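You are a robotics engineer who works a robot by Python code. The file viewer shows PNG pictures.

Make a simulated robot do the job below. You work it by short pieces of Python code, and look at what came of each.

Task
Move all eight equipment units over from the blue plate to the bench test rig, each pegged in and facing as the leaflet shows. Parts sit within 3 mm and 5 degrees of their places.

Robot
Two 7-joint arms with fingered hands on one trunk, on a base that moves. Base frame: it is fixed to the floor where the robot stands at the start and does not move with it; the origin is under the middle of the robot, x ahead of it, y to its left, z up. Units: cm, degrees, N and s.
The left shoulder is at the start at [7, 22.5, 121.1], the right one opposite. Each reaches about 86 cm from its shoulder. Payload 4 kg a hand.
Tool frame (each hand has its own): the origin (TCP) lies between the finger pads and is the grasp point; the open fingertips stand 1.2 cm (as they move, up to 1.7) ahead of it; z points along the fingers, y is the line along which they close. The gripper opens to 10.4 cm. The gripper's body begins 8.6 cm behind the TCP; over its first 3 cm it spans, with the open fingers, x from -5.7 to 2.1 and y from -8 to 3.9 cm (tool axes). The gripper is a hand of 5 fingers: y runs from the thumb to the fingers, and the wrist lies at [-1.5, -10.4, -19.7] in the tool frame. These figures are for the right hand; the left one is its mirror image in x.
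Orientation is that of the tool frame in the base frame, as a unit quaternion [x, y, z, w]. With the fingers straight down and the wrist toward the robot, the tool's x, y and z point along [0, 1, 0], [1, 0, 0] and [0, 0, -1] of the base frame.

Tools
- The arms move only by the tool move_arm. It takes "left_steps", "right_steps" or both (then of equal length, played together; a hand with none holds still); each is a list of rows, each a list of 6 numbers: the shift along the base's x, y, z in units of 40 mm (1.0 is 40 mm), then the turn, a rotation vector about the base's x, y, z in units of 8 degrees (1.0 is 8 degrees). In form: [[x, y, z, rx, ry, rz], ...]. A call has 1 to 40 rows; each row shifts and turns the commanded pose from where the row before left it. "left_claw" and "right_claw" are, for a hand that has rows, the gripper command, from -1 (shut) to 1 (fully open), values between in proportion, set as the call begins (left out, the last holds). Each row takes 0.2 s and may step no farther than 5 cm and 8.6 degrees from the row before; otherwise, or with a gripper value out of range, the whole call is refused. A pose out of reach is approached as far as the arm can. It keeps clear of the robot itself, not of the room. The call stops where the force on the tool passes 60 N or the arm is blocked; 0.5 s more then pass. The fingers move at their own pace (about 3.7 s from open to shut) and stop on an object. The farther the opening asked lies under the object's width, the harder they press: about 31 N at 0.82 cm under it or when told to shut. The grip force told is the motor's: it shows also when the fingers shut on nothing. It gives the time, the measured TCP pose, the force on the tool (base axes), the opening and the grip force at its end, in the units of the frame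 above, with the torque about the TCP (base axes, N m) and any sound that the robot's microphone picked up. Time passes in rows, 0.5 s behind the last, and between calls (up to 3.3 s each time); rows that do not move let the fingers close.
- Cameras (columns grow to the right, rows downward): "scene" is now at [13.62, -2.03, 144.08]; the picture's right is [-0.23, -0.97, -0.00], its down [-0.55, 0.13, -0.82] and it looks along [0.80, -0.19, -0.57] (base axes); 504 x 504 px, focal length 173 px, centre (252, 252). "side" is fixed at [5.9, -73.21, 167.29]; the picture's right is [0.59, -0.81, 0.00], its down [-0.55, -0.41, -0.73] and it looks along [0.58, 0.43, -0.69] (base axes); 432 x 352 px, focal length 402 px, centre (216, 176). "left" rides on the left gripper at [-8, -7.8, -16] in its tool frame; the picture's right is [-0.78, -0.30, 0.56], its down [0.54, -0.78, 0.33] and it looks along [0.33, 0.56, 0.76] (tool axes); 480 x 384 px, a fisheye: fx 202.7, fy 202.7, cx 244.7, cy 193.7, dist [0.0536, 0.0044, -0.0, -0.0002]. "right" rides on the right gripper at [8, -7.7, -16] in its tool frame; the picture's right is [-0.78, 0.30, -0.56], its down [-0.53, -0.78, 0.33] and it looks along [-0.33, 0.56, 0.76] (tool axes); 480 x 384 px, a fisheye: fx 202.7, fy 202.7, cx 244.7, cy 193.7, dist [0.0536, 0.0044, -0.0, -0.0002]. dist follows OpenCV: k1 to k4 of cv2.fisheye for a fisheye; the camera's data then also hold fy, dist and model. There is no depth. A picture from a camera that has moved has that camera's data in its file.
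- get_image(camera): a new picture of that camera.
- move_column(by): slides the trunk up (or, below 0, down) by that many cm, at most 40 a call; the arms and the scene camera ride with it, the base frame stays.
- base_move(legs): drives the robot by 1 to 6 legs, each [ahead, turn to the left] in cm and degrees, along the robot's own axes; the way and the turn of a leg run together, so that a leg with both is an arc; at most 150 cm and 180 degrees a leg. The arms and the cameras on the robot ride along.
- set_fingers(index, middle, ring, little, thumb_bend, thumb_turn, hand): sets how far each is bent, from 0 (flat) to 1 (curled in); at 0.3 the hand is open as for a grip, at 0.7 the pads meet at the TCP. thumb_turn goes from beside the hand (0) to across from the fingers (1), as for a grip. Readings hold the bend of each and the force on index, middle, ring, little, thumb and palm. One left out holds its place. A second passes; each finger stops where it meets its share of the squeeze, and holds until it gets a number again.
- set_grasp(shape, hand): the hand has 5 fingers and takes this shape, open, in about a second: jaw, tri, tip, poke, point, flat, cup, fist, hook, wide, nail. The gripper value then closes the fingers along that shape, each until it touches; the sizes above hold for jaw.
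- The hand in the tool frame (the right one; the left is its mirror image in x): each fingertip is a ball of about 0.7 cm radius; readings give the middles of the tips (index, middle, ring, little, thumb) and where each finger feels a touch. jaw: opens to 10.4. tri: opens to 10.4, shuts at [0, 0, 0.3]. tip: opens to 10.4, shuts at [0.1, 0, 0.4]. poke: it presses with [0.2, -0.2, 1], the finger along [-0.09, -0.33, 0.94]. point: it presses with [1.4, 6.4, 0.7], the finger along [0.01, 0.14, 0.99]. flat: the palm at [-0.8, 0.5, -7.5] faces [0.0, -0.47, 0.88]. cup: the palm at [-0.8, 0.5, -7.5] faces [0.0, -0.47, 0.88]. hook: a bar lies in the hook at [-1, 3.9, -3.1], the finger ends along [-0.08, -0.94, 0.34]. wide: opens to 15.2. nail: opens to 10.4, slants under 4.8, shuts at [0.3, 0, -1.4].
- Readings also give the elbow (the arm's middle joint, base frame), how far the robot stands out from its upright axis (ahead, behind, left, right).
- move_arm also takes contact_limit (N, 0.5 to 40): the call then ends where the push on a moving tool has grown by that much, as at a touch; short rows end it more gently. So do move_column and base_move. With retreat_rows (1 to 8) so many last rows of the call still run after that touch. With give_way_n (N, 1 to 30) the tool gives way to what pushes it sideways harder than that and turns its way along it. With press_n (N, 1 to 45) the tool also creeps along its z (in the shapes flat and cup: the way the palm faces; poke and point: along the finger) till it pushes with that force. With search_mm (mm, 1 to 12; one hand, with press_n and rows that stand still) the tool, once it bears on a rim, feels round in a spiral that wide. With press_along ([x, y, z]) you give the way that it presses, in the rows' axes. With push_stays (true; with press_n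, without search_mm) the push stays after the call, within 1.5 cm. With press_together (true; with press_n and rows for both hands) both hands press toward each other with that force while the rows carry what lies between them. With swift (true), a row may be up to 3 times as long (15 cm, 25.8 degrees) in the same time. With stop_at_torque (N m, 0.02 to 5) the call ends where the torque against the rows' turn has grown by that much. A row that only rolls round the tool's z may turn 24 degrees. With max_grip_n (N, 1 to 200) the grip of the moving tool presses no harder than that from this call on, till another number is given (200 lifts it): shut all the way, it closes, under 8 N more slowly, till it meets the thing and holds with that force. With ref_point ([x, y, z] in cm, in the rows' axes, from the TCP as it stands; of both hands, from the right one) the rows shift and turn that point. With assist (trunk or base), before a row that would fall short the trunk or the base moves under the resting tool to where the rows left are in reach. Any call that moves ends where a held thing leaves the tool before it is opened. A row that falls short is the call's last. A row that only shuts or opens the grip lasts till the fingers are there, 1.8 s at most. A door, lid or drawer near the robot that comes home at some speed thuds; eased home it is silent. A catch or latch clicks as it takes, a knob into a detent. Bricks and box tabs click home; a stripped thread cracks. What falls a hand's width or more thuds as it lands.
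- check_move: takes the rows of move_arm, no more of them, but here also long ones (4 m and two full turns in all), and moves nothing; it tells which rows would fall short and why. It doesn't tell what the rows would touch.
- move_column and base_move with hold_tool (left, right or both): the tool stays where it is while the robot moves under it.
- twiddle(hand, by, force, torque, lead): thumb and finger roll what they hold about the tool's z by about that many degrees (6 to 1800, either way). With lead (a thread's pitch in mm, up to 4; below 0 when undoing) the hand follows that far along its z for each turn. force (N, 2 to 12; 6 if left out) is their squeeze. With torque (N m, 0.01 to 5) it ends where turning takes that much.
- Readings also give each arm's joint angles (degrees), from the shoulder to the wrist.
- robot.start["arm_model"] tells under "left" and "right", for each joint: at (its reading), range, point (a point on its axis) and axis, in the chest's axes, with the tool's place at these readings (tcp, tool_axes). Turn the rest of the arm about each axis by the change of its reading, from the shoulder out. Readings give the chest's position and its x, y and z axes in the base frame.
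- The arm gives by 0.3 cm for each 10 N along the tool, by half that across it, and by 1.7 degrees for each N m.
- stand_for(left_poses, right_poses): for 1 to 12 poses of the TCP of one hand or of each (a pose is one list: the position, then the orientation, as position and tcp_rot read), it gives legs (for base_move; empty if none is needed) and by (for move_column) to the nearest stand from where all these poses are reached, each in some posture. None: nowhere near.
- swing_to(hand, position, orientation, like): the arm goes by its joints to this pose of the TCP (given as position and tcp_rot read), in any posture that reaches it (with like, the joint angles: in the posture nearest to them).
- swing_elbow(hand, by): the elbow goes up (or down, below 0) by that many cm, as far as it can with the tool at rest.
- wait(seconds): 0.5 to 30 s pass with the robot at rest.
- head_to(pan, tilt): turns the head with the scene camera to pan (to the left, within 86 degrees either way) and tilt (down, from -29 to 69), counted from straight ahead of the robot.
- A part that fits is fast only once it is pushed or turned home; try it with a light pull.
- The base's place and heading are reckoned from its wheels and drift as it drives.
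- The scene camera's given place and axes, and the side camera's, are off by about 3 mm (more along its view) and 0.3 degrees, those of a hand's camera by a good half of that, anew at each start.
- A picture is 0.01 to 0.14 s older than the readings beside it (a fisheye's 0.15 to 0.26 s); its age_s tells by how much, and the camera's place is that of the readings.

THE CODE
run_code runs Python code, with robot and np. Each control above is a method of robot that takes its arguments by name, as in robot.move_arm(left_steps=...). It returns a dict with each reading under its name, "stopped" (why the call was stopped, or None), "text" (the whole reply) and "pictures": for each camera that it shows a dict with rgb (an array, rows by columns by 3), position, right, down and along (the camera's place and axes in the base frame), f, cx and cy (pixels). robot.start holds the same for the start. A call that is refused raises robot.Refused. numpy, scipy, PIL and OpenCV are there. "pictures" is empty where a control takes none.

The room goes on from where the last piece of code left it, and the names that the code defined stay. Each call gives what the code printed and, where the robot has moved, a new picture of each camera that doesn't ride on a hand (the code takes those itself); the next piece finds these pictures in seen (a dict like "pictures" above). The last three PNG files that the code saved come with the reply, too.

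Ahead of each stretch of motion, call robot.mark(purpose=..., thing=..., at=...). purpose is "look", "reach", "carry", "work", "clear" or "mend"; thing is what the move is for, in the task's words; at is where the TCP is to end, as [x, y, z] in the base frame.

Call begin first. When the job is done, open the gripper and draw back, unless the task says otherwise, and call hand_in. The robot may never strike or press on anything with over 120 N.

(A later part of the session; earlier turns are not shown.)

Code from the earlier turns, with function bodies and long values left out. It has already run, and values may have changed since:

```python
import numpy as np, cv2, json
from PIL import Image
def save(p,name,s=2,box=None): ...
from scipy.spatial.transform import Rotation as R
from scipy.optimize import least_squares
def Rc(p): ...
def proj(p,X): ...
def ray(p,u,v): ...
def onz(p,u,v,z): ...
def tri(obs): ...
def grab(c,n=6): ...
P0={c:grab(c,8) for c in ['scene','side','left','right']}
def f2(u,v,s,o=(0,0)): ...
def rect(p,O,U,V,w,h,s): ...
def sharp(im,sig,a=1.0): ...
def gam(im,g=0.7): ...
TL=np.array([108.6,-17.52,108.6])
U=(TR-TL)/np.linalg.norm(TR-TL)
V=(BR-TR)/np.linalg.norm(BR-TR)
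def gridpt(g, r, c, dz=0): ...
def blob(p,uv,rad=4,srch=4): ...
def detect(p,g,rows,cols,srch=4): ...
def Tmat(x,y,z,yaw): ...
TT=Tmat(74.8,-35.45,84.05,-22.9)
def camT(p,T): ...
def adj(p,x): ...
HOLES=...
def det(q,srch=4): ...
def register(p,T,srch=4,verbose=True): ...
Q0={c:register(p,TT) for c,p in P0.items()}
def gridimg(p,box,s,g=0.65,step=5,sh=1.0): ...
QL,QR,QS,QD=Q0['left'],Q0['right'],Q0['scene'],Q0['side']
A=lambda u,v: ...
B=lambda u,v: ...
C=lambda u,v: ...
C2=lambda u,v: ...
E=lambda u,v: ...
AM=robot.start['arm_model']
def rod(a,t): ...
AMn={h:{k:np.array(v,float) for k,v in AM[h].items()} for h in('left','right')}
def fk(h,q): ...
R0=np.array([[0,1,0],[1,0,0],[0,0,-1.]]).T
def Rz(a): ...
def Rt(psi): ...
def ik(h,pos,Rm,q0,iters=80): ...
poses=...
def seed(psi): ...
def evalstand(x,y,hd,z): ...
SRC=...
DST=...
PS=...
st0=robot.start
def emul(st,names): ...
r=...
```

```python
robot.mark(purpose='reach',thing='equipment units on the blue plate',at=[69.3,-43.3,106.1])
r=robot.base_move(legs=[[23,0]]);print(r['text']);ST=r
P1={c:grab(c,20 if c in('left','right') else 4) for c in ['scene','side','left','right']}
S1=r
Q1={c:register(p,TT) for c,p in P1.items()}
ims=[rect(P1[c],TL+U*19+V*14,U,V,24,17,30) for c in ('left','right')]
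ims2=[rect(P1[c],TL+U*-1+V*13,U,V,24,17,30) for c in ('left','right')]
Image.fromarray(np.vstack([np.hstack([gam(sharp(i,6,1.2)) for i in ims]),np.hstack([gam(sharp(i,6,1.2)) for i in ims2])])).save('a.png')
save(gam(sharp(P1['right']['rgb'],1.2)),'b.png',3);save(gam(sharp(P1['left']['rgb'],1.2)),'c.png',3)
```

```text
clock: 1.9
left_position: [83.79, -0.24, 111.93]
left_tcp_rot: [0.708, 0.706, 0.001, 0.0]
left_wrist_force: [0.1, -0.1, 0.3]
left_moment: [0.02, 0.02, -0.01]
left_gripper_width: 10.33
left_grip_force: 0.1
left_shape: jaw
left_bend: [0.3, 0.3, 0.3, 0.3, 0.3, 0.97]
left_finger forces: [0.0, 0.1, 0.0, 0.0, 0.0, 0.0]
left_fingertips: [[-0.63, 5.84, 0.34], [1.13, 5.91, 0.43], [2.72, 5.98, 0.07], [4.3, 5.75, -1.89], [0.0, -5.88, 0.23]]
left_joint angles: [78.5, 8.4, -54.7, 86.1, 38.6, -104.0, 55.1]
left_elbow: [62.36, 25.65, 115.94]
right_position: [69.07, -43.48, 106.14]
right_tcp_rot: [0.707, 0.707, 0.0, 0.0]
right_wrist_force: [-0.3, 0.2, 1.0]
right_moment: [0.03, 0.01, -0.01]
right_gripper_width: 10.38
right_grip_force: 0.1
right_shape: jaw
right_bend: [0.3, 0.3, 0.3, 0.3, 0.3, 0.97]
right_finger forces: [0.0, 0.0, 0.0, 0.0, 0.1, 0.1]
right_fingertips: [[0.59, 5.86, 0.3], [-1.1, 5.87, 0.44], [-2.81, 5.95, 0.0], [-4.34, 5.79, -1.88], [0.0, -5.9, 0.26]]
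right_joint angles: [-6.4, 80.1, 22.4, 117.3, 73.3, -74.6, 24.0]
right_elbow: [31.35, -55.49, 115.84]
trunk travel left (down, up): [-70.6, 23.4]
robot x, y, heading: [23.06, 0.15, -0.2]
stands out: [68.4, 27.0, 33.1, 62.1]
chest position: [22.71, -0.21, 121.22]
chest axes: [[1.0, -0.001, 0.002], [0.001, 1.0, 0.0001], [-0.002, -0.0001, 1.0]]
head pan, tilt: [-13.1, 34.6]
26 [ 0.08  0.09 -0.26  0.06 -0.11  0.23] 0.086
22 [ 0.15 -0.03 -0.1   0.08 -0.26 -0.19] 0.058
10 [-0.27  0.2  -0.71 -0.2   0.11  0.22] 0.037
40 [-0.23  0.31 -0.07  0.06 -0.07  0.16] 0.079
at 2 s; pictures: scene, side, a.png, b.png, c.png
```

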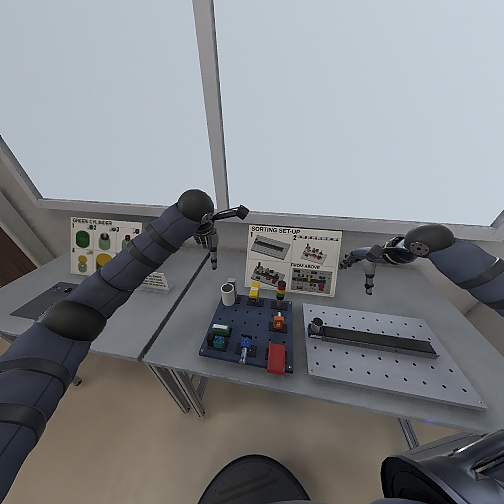

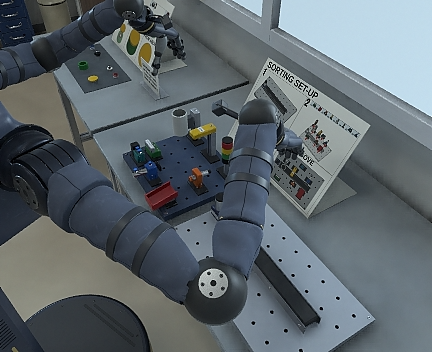

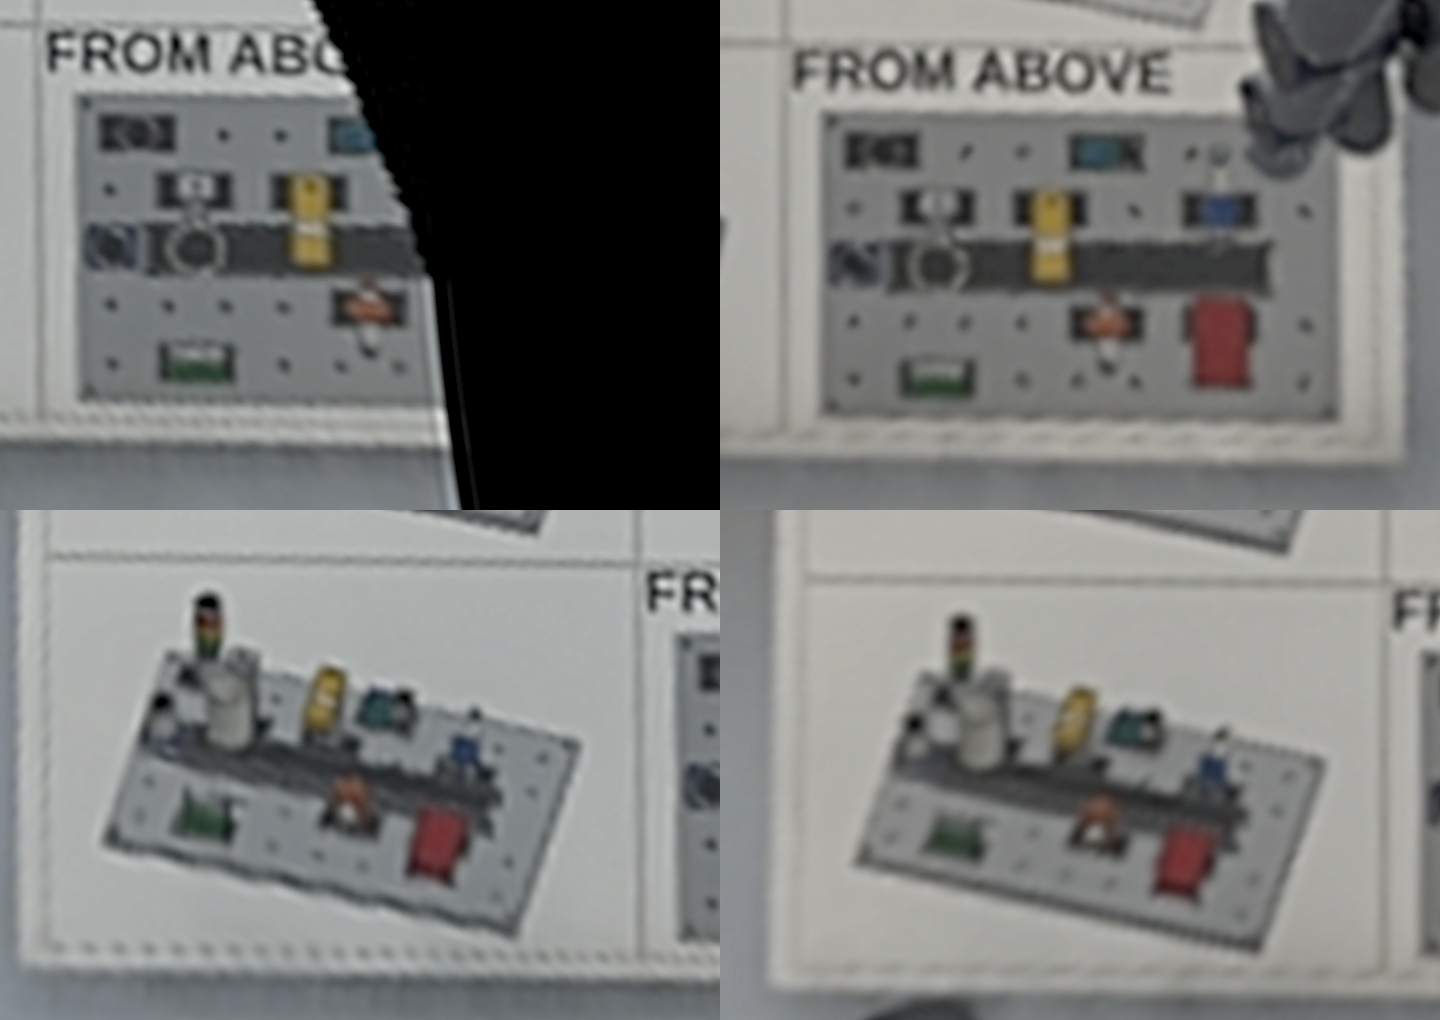

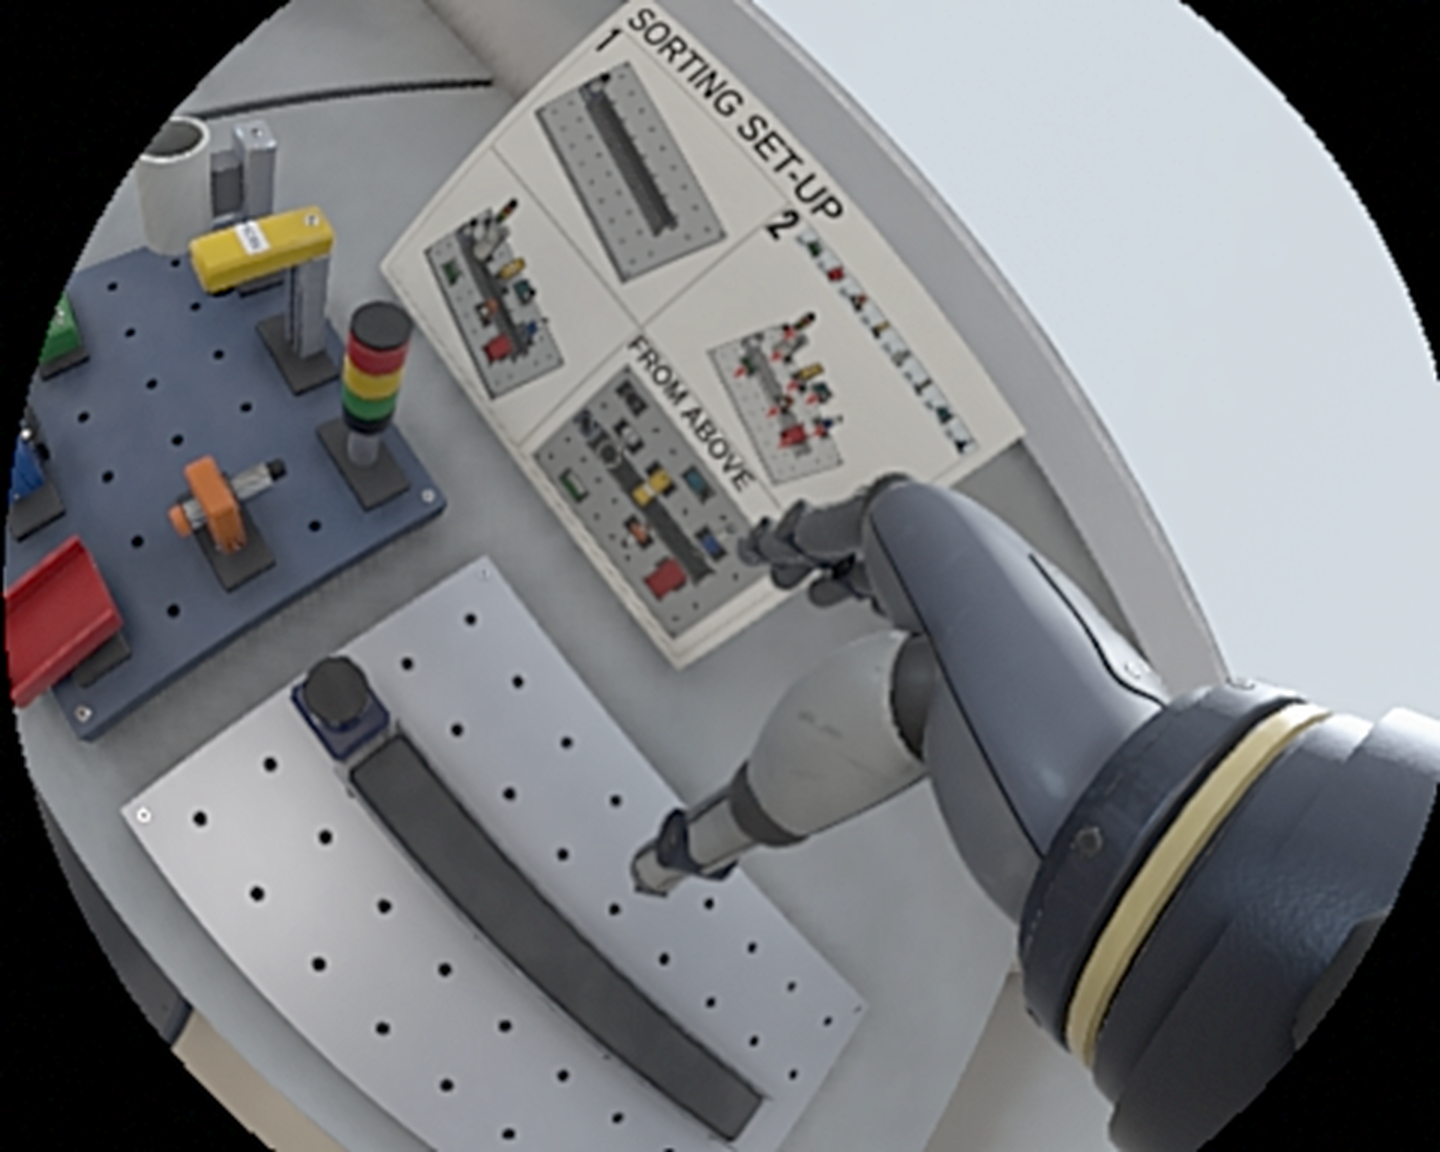

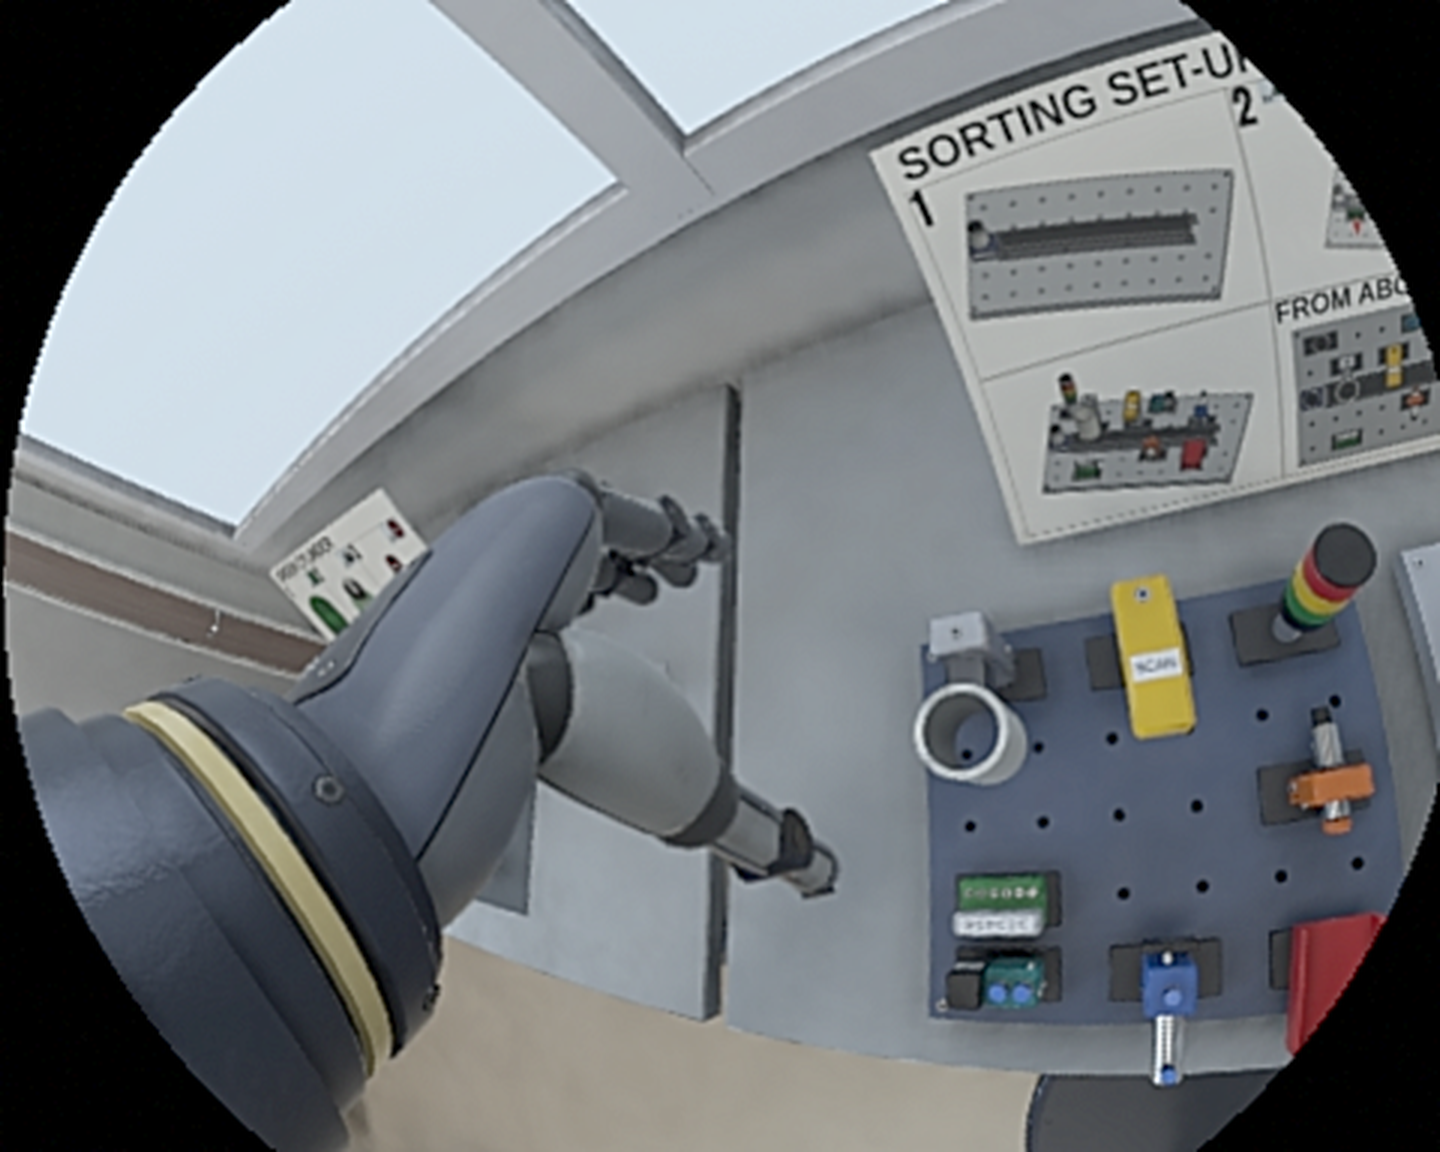

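```python
def box(x0,x1,y0,y1,z0,z1):
    P=np.array([[x,y,z] for x in(x0,x1) for y in(y0,y1) for z in(z0,z1)],float)
    return [(P[i],P[j]) for i in range(8) for j in range(i) if bin(i^j).count('1')==1]
def circ(c,r,ax=2,n=20):
    t=np.linspace(0,2*np.pi,n+1);P=np.zeros((n+1,3));P[:,(ax+1)%3]=r*np.cos(t);P[:,(ax+2)%3]=r*np.sin(t);P+=c
    return list(zip(P[:-1],P[1:]))
def poly(*P): P=np.array(P,float);return list(zip(P,np.roll(P,1,0)))
BASE=box(-1.6,1.6,-3.4,3.4,0,.6)
MOD={'green':BASE+box(-1.5,1.5,-2.7,2.7,.6,2.8)+box(-1.45,-.35,-2.6,2.6,2.8,4.8),
'teal':BASE+box(-1.1,1.1,-2.5,.7,.6,4.0)+box(-1.2,1.2,.7,2.6,.6,5.4),
'blue':BASE+box(-1.4,1.4,-1.5,1.5,.6,5.4)+circ([-5.5,0,4.2],.8,0)+box(1.9,2.3,-1.6,1.6,3.4,5.0),
'orange':BASE+box(-.7,.7,-1.6,1.6,.6,6.1)+circ([-2.4,0,4.3],.65,0)+circ([3.6,0,4.3],.65,0),
'red':BASE+poly([2.4,2.5,4.3],[-5.4,2.5,2.6],[-5.0,2.5,.9],[2.8,2.5,2.6])+poly([2.4,-2.5,4.3],[-5.4,-2.5,2.6],[-5.0,-2.5,.9],[2.8,-2.5,2.6]),
'yellow':BASE+box(-.6,1.4,-1,1,.6,10.2)+box(-6.2,1.4,-1.3,1.3,10.2,11.8),
'tube':BASE+box(-.6,1.4,-1.3,1.3,.6,11.5)+circ([-5,0,12.5],2.15)+circ([-5,0,4.7],2.15),
'tower':BASE+circ([0,0,13.5],1.5)+circ([0,0,5.5],1.5)+circ([0,0,.6],.8)}
def overlay(q,items,ctr,half=40,s=8,holes=True,g=0.6,col=(0,255,255),sh=1.0):
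    c=proj(q,ctr);H,W=q['rgb'].shape[:2]
    x0=int(np.clip(c[0]-half,0,W-2*half));y0=int(np.clip(c[1]-half,0,H-2*half))
    im=gridimg(q,(x0,y0,x0+2*half,y0+2*half),s,g,sh=sh).copy()
    f=lambda X:((proj(q,X)-[x0,y0]+.5)*s-.5)
    for E_,T in items:
        for a,b in E_:
            X=np.linspace(a,b,6)@T[:3,:3].T+T[:3,3]
            cv2.polylines(im,[(f(X)*16).astype(np.int32)],False,col,1,cv2.LINE_AA,4)
    if holes:
        for h in HOLES:
            if (h-q['position'])@q['along']>0: cv2.polylines(im,[(f(np.array([a for a,b in circ(h,.4)]))*16).astype(np.int32)],True,(255,0,255),1,cv2.LINE_AA,4)
    return im
Ts=lambda n:Tmat(*SRC[n],0,0)
Td=lambda n:Tmat(*DST[n],0,PS[n][1]-PS[n][0])
al=[(MOD[n],Ts(n)) for n in MOD]
Image.fromarray(np.vstack([np.hstack([overlay(Q1['left'],al,[-19,28,3],55,6),overlay(Q0['right'],al,[-19,28,3],33,10)]),np.hstack([overlay(Q1['right'],al,[-15,13,3],55,6),overlay(Q1['right'],al,[-2,23,7],55,6)])])).save('a.png')
Image.fromarray(gam(sharp(rect(P1['right'],TL+U*19+V*1,U,V,24,16,50),8,1.2))).save('b.png')
Image.fromarray(np.vstack([np.hstack([overlay(Q1['left'],[],[-17.5,33,3],33,10,0),overlay(Q1['left'],[],[-9,13,3],33,10,0)]),np.hstack([overlay(Q1['side'],[],[-15,13,3],33,10,0),overlay(Q1['right'],[],[-10,13,3],33,10,0)])])).save('c.png')
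```

```text
at 2 s; pictures: a.png, b.png, c.png
```

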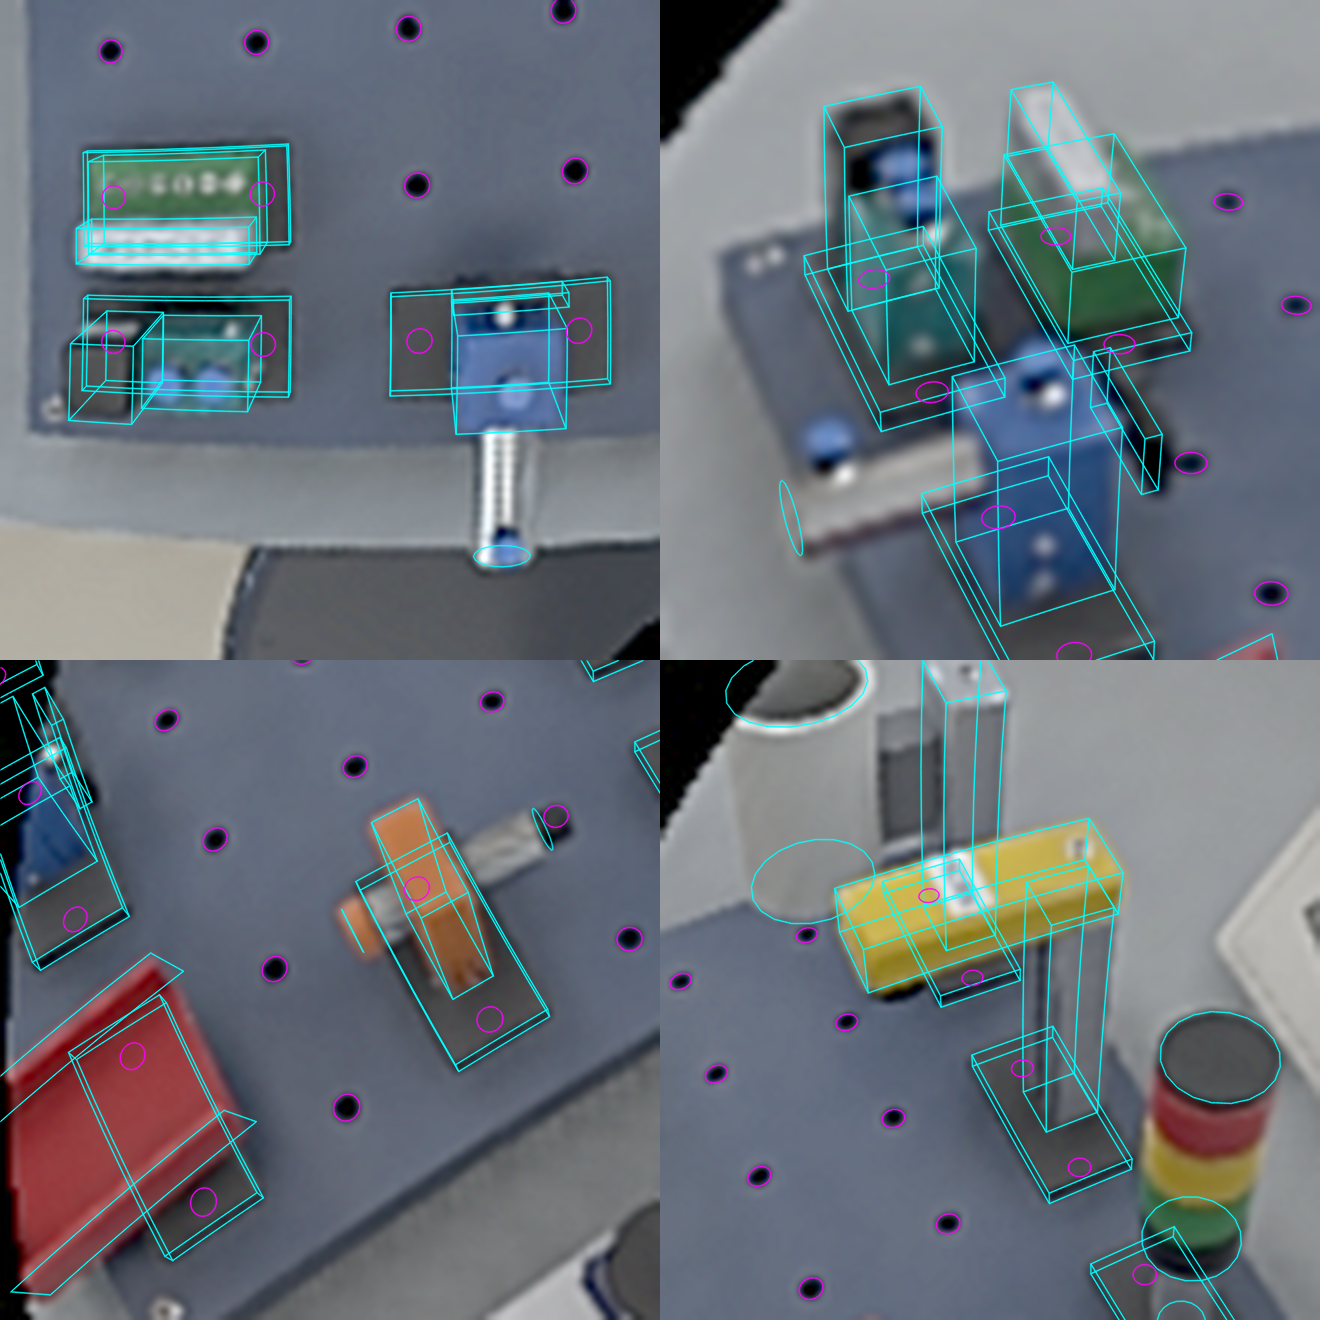

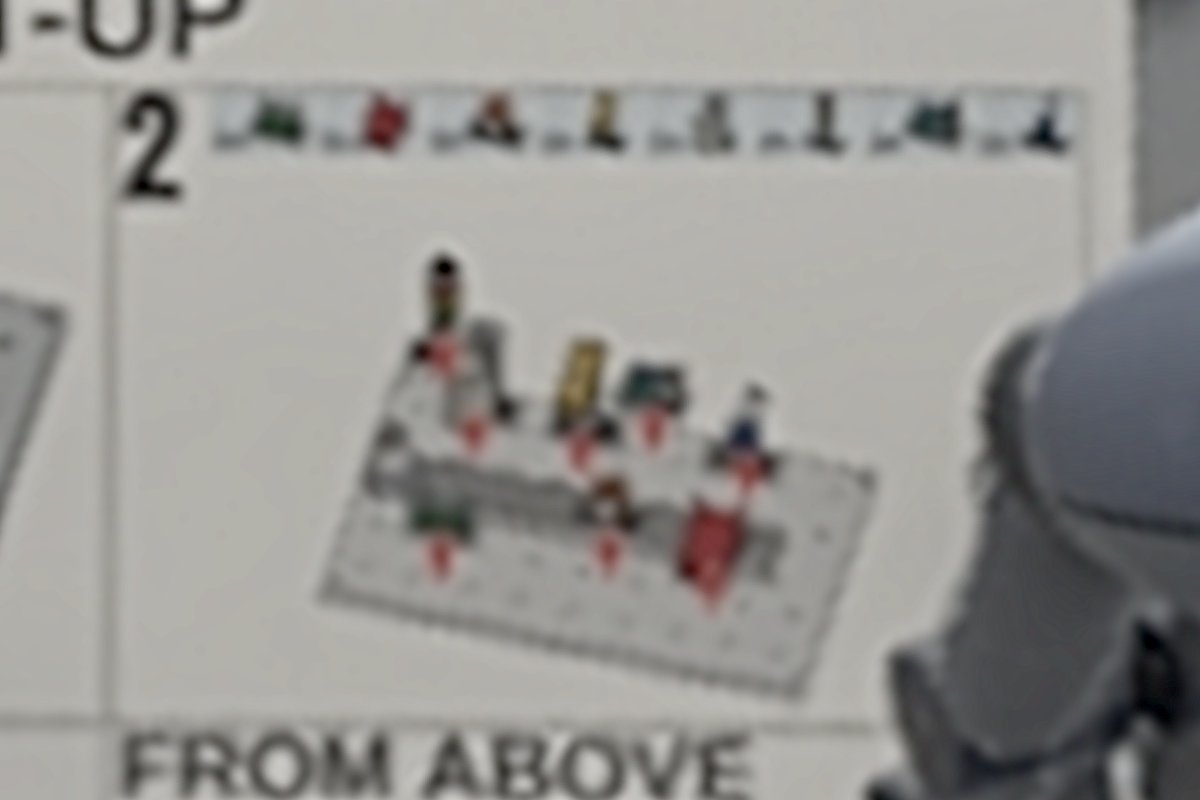

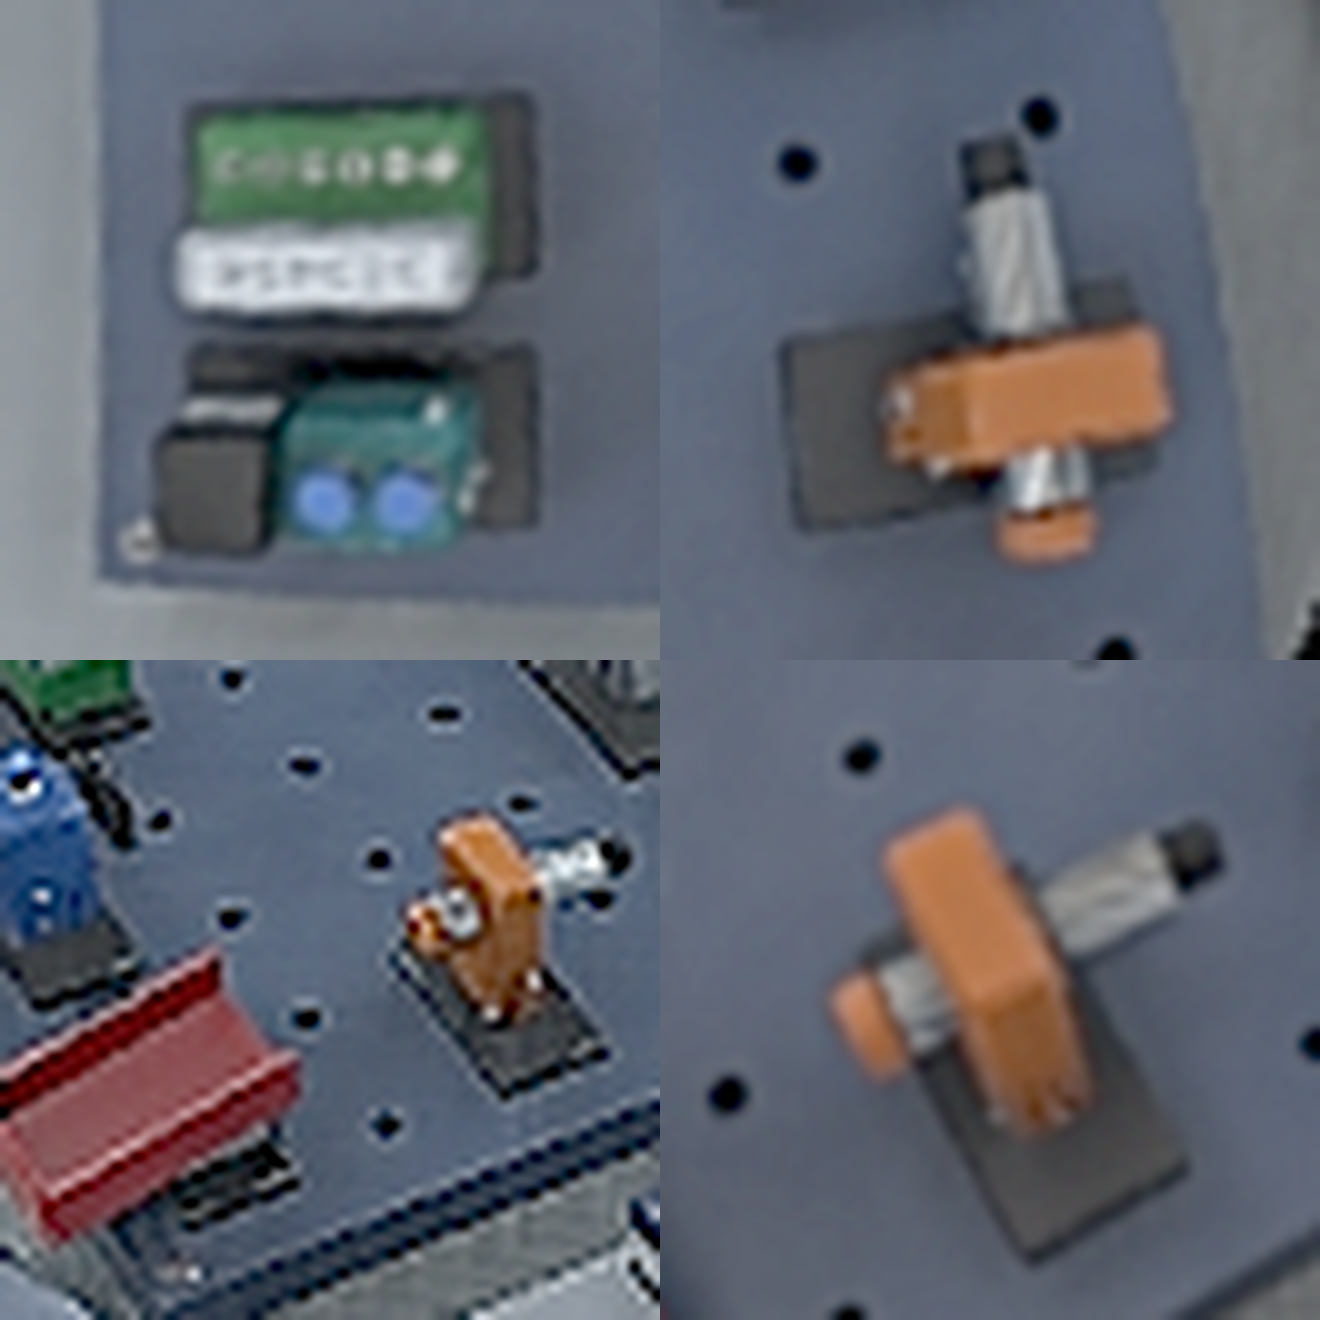

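```python
from scipy.ndimage import gaussian_filter1d
def pose(r,h='right'):
    T=np.eye(4);T[:3,:3]=R.from_quat(r[h+'_tcp_rot']).as_matrix();T[:3,3]=r[h+'_position'];return T
def inv(T): return np.linalg.inv(T)
def tool(x,y,z,psi):
    T=np.eye(4);T[:3,:3]=Rt(psi);T[:3,3]=[x,y,z];return T
def desc(T,near=45):
    M=T[:3,:3]@R0.T;psi=np.degrees(np.arctan2(M[1,0]-M[0,1],M[0,0]+M[1,1]));psi=(psi-near+180)%360-180+near
    tl=np.degrees(R.from_matrix(M@Rz(psi).T).as_rotvec())
    return np.r_[T[:3,3],psi,tl[:2]]
def undesc(d):
    d=np.r_[d,0,0][:6];T=tool(*d[:4]);T[:3,:3]=R.from_rotvec(np.radians([d[4],d[5],0])).as_matrix()@T[:3,:3];return T
def cur(h='right'): return desc(inv(TT)@pose(ST,h))
def plan(wps,h='right',v=3.5,w=7.5,n=None,sm=1.0,start=None):
    W=np.array([cur(h) if start is None else start]+[np.r_[p,0,0][:6] for p in wps],float)
    vs=np.broadcast_to(v,len(wps))
    dt=np.maximum(np.maximum(np.linalg.norm(np.diff(W[:,:3],axis=0),axis=1)/vs,abs(np.diff(W[:,3]))/w),1e-3)
    t=np.r_[0,np.cumsum(dt)];pad=int(np.ceil(sm*1.5)) if sm else 0
    N=int(np.ceil(t[-1])) if n is None else n-2*pad
    ts=np.arange(-pad,N+pad+1)*t[-1]/N
    Pn=np.stack([np.interp(ts,t,W[:,k]) for k in range(6)],1)
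    if sm: Pn=gaussian_filter1d(Pn,sm,axis=0,mode='nearest',radius=pad)
    Tn=[TT@undesc(p) for p in Pn]
    return [[float(x) for x in np.r_[(b[:3,3]-a[:3,3])/4,np.degrees(R.from_matrix(b[:3,:3]@a[:3,:3].T).as_rotvec())/8]] for a,b in zip(Tn[:-1],Tn[1:])]
LOG=[]
def rep(r):
    global ST;ST=r;LOG.append(r)
    print('t',r['clock'],'stop:',r['stopped'],'| pose',cur().round(2).tolist(),'F',(TT[:3,:3].T@r['right_wrist_force']).round(1),'M',(TT[:3,:3].T@r['right_moment']).round(2),'w',r['right_gripper_width'],'g',r['right_grip_force'],r['right_finger forces'])
    print('   tips',r['right_fingertips'],'q',r['right_joint angles'])
    ex={k:v for k,v in r.items() if k not in robot.start}
    if ex: print('  ',ex)
    return r
def go(wps,v=3.5,w=7.5,sm=1.0,start=None,extra=0,**kw):
    return rep(robot.move_arm(right_steps=plan(wps,v=v,w=w,sm=sm,start=start)+[[0.]*6]*extra,**kw))
def claw(w): return float(np.clip(w/10.4*2-1,-1,1))
def B3(p): return [round(float(x),1) for x in (TT@np.r_[np.array(p[:3],float),1])[:3]]
robot.mark(purpose='reach',thing='red chute unit',at=B3([-21,13,3.9]))
rep(robot.move_column(by=11))
rep(robot.set_grasp(shape='tri',hand='right'))
print(cur('left'))
rr=plan([[-21,13,13,90],[-21,13,9,90]],v=[3.5,2])
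ll=plan([[-38,62,32,10]],h='left',n=len(rr)-4)+[[0.]*6]*4
c=robot.check_move(left_steps=ll,right_steps=rr);print(len(rr),c['text'])
```

```text
t 3.8 stop: None | pose [-2.03, -9.55, 33.03, 22.9, 0.04, 0.11] F [-0.1  1.3 -0.1] M [ 0.   -0.03 -0.04] w 10.38 g 0.1 [0.0, 0.0, 0.1, 0.0, 0.0, 0.0]
   tips [[0.59, 5.86, 0.3], [-1.1, 5.87, 0.44], [-2.81, 5.95, 0.0], [-4.34, 5.79, -1.88], [0.0, -5.9, 0.26]] q [-6.8, 79.9, 22.7, 117.3, 73.2, -74.6, 24.0]
t 4.7 stop: None | pose [-1.98, -9.49, 33.05, 22.9, 0.0, 0.0] F [ 0.3  1.  -0.1] M [-0.01 -0.02 -0.01] w 10.21 g 0.0 [0.1, 0.0, 0.0, 0.1, 0.0, 0.0]
   tips [[0.93, 5.77, 0.32], [-0.88, 5.87, 0.46], [-2.5, -0.66, -5.4], [-3.64, -0.9, -5.5], [0.0, -5.9, 0.26]] q [-6.8, 80.0, 22.8, 117.3, 73.3, -74.6, 24.0]
[-5.13974751 35.96453108 38.75       22.7379187  -0.06285841  0.14939584]
17 every row is in reach
left fingertips at the last pose, as now bent (base frame): [[69.3, 34.6, 115.8], [69.8, 36.3, 115.7], [70.3, 37.9, 116.1], [70.3, 39.4, 118.0], [58.1, 37.8, 115.9]]
right fingertips at the last pose, as now bent (base frame): [[61.9, -9.6, 92.7], [63.6, -10.2, 92.6], [62.5, -16.9, 98.3], [63.4, -17.5, 98.5], [58.2, -20.7, 92.8]]
at 5 s; pictures: scene, side
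```

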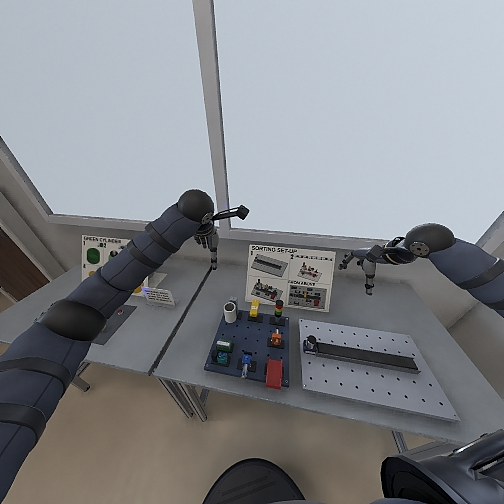

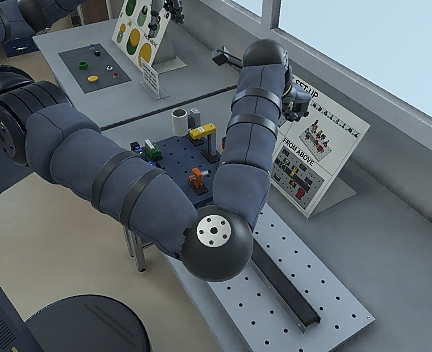

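```python
VIEWS=[]
def look(n=12,tag=''):
    p=grab('right',n);p['T']=pose(ST);p['tag']=tag;p['st']=ST
    q=register(p,TT,srch=5);VIEWS.append((p,q));return q
q=look(10,'high')
rep(robot.move_arm(left_steps=ll,right_steps=rr,right_claw=claw(7.0)))
q=look(16,'red above')
save(gam(sharp(q['rgb'],1.2)),'a.png',2.5)
Image.fromarray(overlay(q,al,[-20,13,3],70,8)).save('b.png')
print(ST['text'])
```

```text
43 [-0.53  0.05 -0.04  0.06 -0.26  0.13] 0.065
t 8.4 stop: None | pose [-21.03, 12.95, 8.99, 89.94, -0.11, -0.02] F [-0.  -0.4 -0.2] M [ 0.01 -0.02  0.03] w 6.95 g 0.0 [0.0, 0.0, 0.0, 0.0, 0.0, 0.1]
   tips [[0.92, 4.28, 0.41], [-0.82, 4.24, 0.41], [-2.48, -0.61, -5.55], [-3.63, -0.78, -6.19], [-0.01, -4.3, 0.29]] q [11.3, 50.6, -36.2, 123.1, 60.0, -61.0, -22.1]
   {"left joints allow a turn about the tool's z of": [200.0, -60.0], "right joints allow a turn about the tool's z of": [130.0, -220.0]}
3 [-0.21 -0.04 -0.01  0.17  0.   -0.04] 0.022
clock: 8.4
left_position: [63.73, 36.48, 116.02]
left_tcp_rot: [0.781, 0.624, 0.0, -0.002]
left_wrist_force: [0.0, -0.8, 0.0]
left_moment: [-0.03, 0.01, -0.02]
left_gripper_width: 10.4
left_grip_force: 0.0
left_shape: jaw
left_bend: [0.3, 0.3, 0.3, 0.3, 0.3, 0.97]
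left_finger forces: [0.1, 0.0, 0.0, 0.0, 0.0, 0.1]
left_fingertips: [[-0.63, 5.84, 0.34], [1.13, 5.91, 0.43], [2.72, 5.98, 0.07], [4.3, 5.75, -1.89], [0.0, -5.88, 0.23]]
left_joint angles: [42.8, 104.1, -41.3, 131.2, 84.9, -50.5, 24.2]
left_elbow: [26.69, 54.64, 138.47]
right_position: [60.47, -15.34, 93.04]
right_tcp_rot: [0.199, 0.98, -0.001, 0.0]
right_wrist_force: [-0.2, -0.4, -0.2]
right_moment: [0.0, -0.02, 0.03]
right_gripper_width: 6.95
right_grip_force: 0.0
right_shape: tri
right_bend: [0.43, 0.43, 0.95, 0.96, 0.44, 0.99]
right_finger forces: [0.0, 0.0, 0.0, 0.0, 0.0, 0.1]
right_fingertips: [[0.92, 4.28, 0.41], [-0.82, 4.24, 0.41], [-2.48, -0.61, -5.55], [-3.63, -0.78, -6.19], [-0.01, -4.3, 0.29]]
right_joint angles: [11.3, 50.6, -36.2, 123.1, 60.0, -61.0, -22.1]
right_elbow: [35.94, -47.36, 111.15]
left joints allow a turn about the tool's z of: [200.0, -60.0]
right joints allow a turn about the tool's z of: [130.0, -220.0]
trunk travel left (down, up): [-81.6, 12.4]
robot x, y, heading: [23.05, 0.15, -0.1]
stands out: [48.7, 27.0, 62.2, 55.2]
chest position: [23.02, -0.07, 132.14]
chest axes: [[1.0, -0.0009, -0.0002], [0.0009, 1.0, 0.0], [0.0002, 0.0, 1.0]]
head pan, tilt: [-13.1, 34.6]
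at 8 s; pictures: scene, side, a.png, b.png
```

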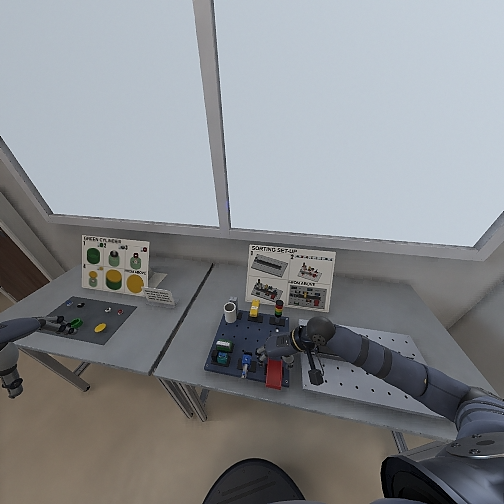

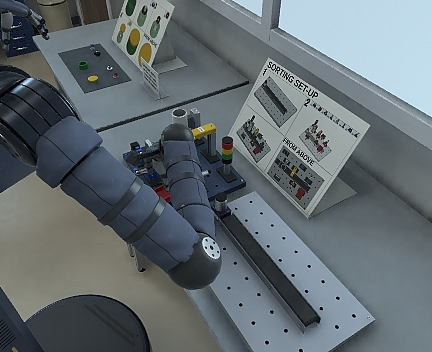

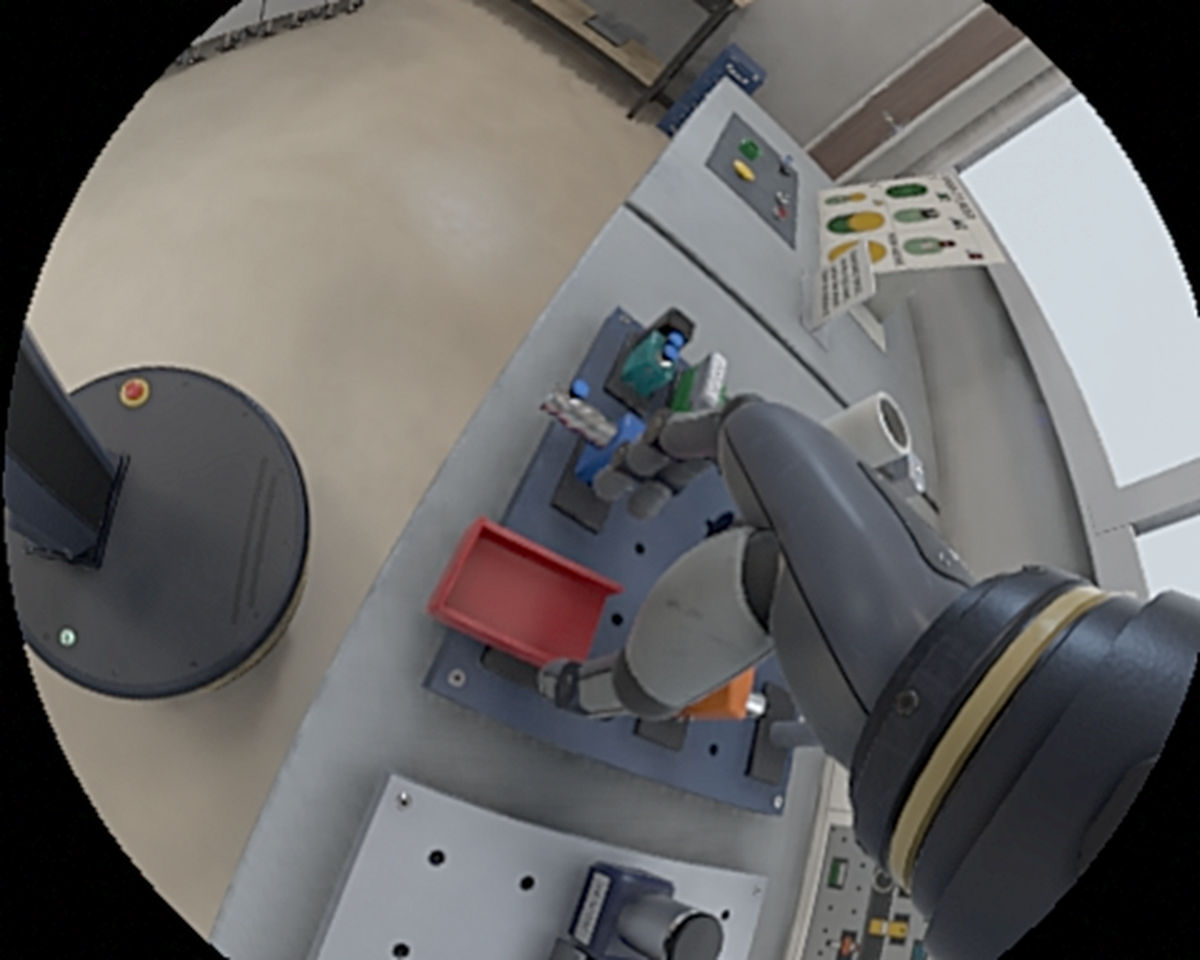

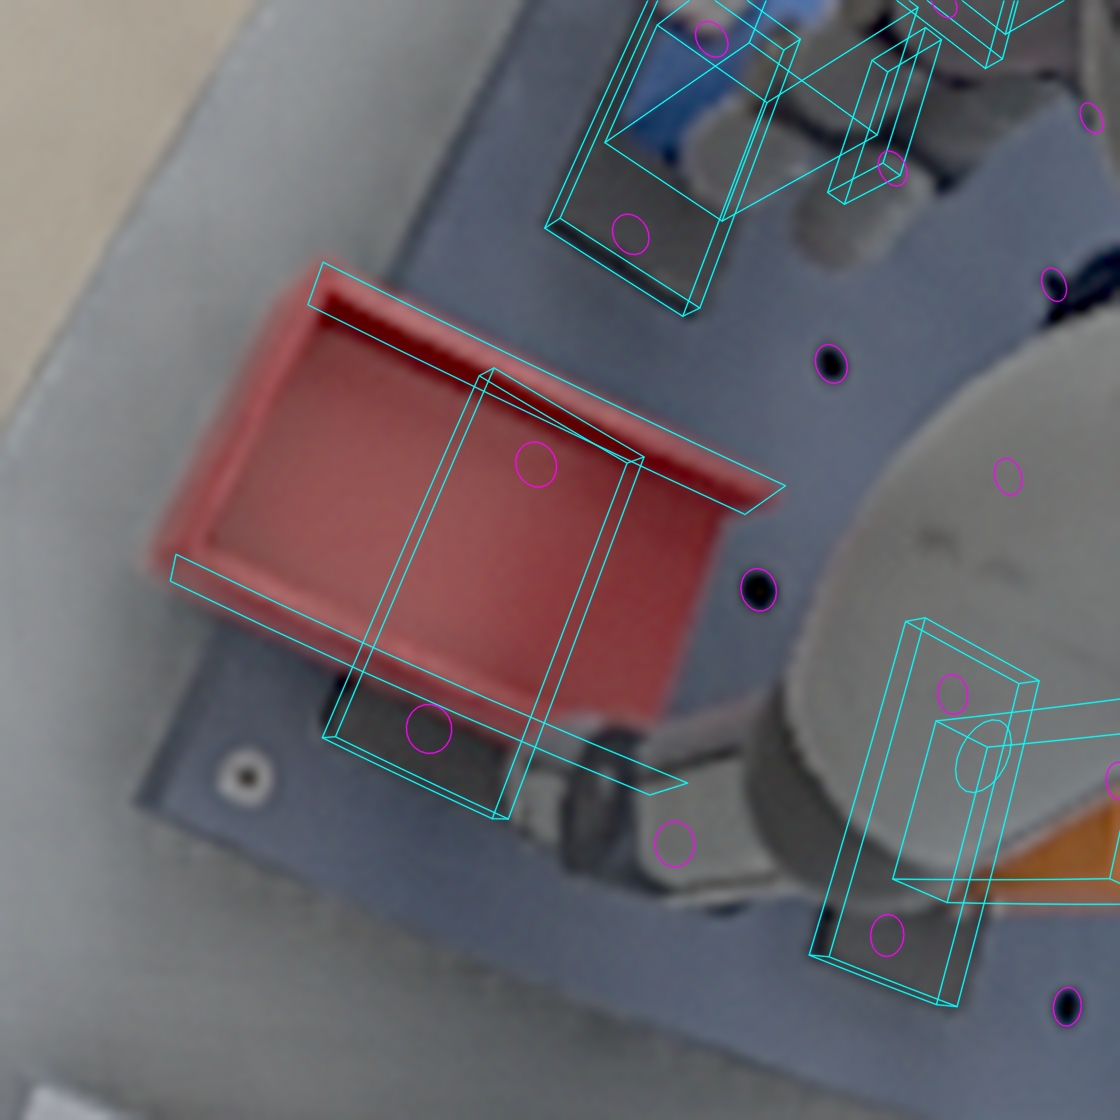

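```python
from scipy import ndimage as ndi
def patch(q,X,half=1.3,s=20):
    n=int(half*s);yy,xx=np.mgrid[-n:n+1,-n:n+1]/s
    uv=proj(q,X+np.stack([xx,yy,0*xx],-1)).astype(np.float32)
    g=q['rgb'].astype(np.float32).mean(2)
    return cv2.remap(g,uv[...,0],uv[...,1],cv2.INTER_CUBIC,borderValue=0),xx,yy
def findhole(q,X,srch=.6):
    v=X-q['position'];d=np.linalg.norm(v)
    if v@q['along']<0.35*d or -v[2]/d<0.38: return None
    px=d/q['f']/(-v[2]/d);rad=0.40+1.8*px
    pa,xx,yy=patch(q,X,srch+.8);b=cv2.GaussianBlur(pa,(0,0),4)-cv2.GaussianBlur(pa,(0,0),10);b[np.hypot(xx,yy)>srch]=1e9
    k=b.argmin();Y=X+[xx.flat[k],yy.flat[k],0]
    for it in range(2):
        pa,xx,yy=patch(q,Y,rad+.25);rr=np.hypot(xx,yy);m=(rr>rad)&(rr<rad+.15)
        Am=np.c_[np.ones(m.sum()),xx[m],yy[m]];co=np.linalg.lstsq(Am,pa[m],rcond=None)[0]
        if co[0]<12 or pa[m].std()>0.07*co[0]+.8 or pa[rr<.15].mean()>0.65*co[0]: return None
        wt=np.clip(0.85-pa/(co[0]+co[1]*xx+co[2]*yy),0,0.5)*(rr<rad)
        if (wt>0.1).sum()/400<0.22: return None
        Y=Y+[(wt*xx).sum()/wt.sum(),(wt*yy).sum()/wt.sum(),0]
    return proj(q,Y)
HID=[i for i,h in enumerate(HOLES) if not(i<45 and h[0]==-10)]
def det2(q,srch=.6):
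    o=[(i,findhole(q,HOLES[i],srch)) for i in HID];return [(i,b) for i,b in o if b is not None]
def camM(p):
    T=np.eye(4);u,s_,vt=np.linalg.svd(Rc(p));T[:3,:3]=u@vt;T[:3,3]=p['position'];return T
def setM(p,T):
    q=dict(p);q['position']=T[:3,3].copy();q['right'],q['down'],q['along']=T[:3,:3].T;return q
def D6(x):
    T=np.eye(4);T[:3,:3]=R.from_rotvec(np.radians(x[3:6])).as_matrix();T[:3,3]=x[:3];return T
def U6(T): return np.r_[T[:3,3],np.degrees(R.from_matrix(T[:3,:3]).as_rotvec())]
P1['right']['T']=pose(S1);P1['right']['tag']='drive'
VIEWS.insert(0,(P1['right'],Q1['right']))
for p,q in VIEWS:
    p['d']=det2(q);print(p['tag'],len(p['d']),U6(inv(p['T'])@camM(p)).round(3))
print(U6(inv(pose(robot.start))@camM(P0['right'])).round(3))
EX=D6(np.mean([U6(inv(p['T'])@camM(p)) for p,q in VIEWS],0))
HA=np.array(HOLES)
def holesX(b):
    H=HA.copy();c=np.array([-10,23,0]);H[45:]=(H[45:]-c)@Rz(b[3]).T+c+b[:3];return H
CAL=np.r_[74.8,-35.45,84.05,-22.9,np.zeros(10)]
def calib(views,sp=0.04,sr=0.06):
    global CAL
    n=len(views)
    def f(x):
        T=Tmat(*x[:4]);H=holesX(x[4:8]);Ex=EX@D6(x[8:14]);res=[x[4:8]/[.1,.1,.05,.1],x[8:14]/.2]
        for k,(p,_) in enumerate(views):
            e=x[14+6*k:20+6*k];q=setM(p,inv(T)@camM(p)@inv(EX)@D6(e)@Ex)
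            res+=[(proj(q,H[[i for i,b in p['d']]])-np.array([b for i,b in p['d']])).ravel()/.08,e[:3]/sp,e[3:]/sr]
        return np.concatenate(res)
    s=least_squares(f,np.r_[CAL,np.zeros(6*n)],loss='soft_l1',f_scale=2)
    sd=np.sqrt(np.diag(np.linalg.inv(s.jac.T@s.jac)))
    print('table',s.x[:4].round(3),sd[:4].round(2),'\nblue',s.x[4:8].round(3),sd[4:8].round(2),'\nex',s.x[8:14].round(3),sd[8:14].round(2),'rms',np.sqrt(np.mean(s.fun**2)).round(2))
    print(s.x[14:].reshape(-1,6).round(2));CAL=s.x[:14]
calib(VIEWS)
```

```text
drive 42 [  8.02   -7.79  -15.88  -38.65   38.617 143.669]
high 44 [  8.04   -7.87  -15.93  -38.509  38.619 143.697]
red above 5 [  8.095  -7.698 -15.878 -38.726  38.416 143.614]
[  8.071  -7.729 -15.69  -38.592  38.469 143.672]
table [ 74.793 -35.694  84.115 -23.01 ] [0.06 0.12 0.22 0.2 ] 
blue [ 0.029 -0.    -0.046  0.01 ] [0.01 0.01 0.03 0.03] 
ex [-0.128  0.109 -0.145  0.059  0.081  0.049] [0.14 0.1  0.17 0.12 0.08 0.15] rms 0.82
[[ 0.09  0.12  0.03  0.03  0.01 -0.06]
 [-0.07 -0.12 -0.01 -0.   -0.02 -0.02]
 [-0.   -0.01 -0.02 -0.05 -0.    0.1 ]]
at 8 s; pictures: none, as the robot has not moved
```

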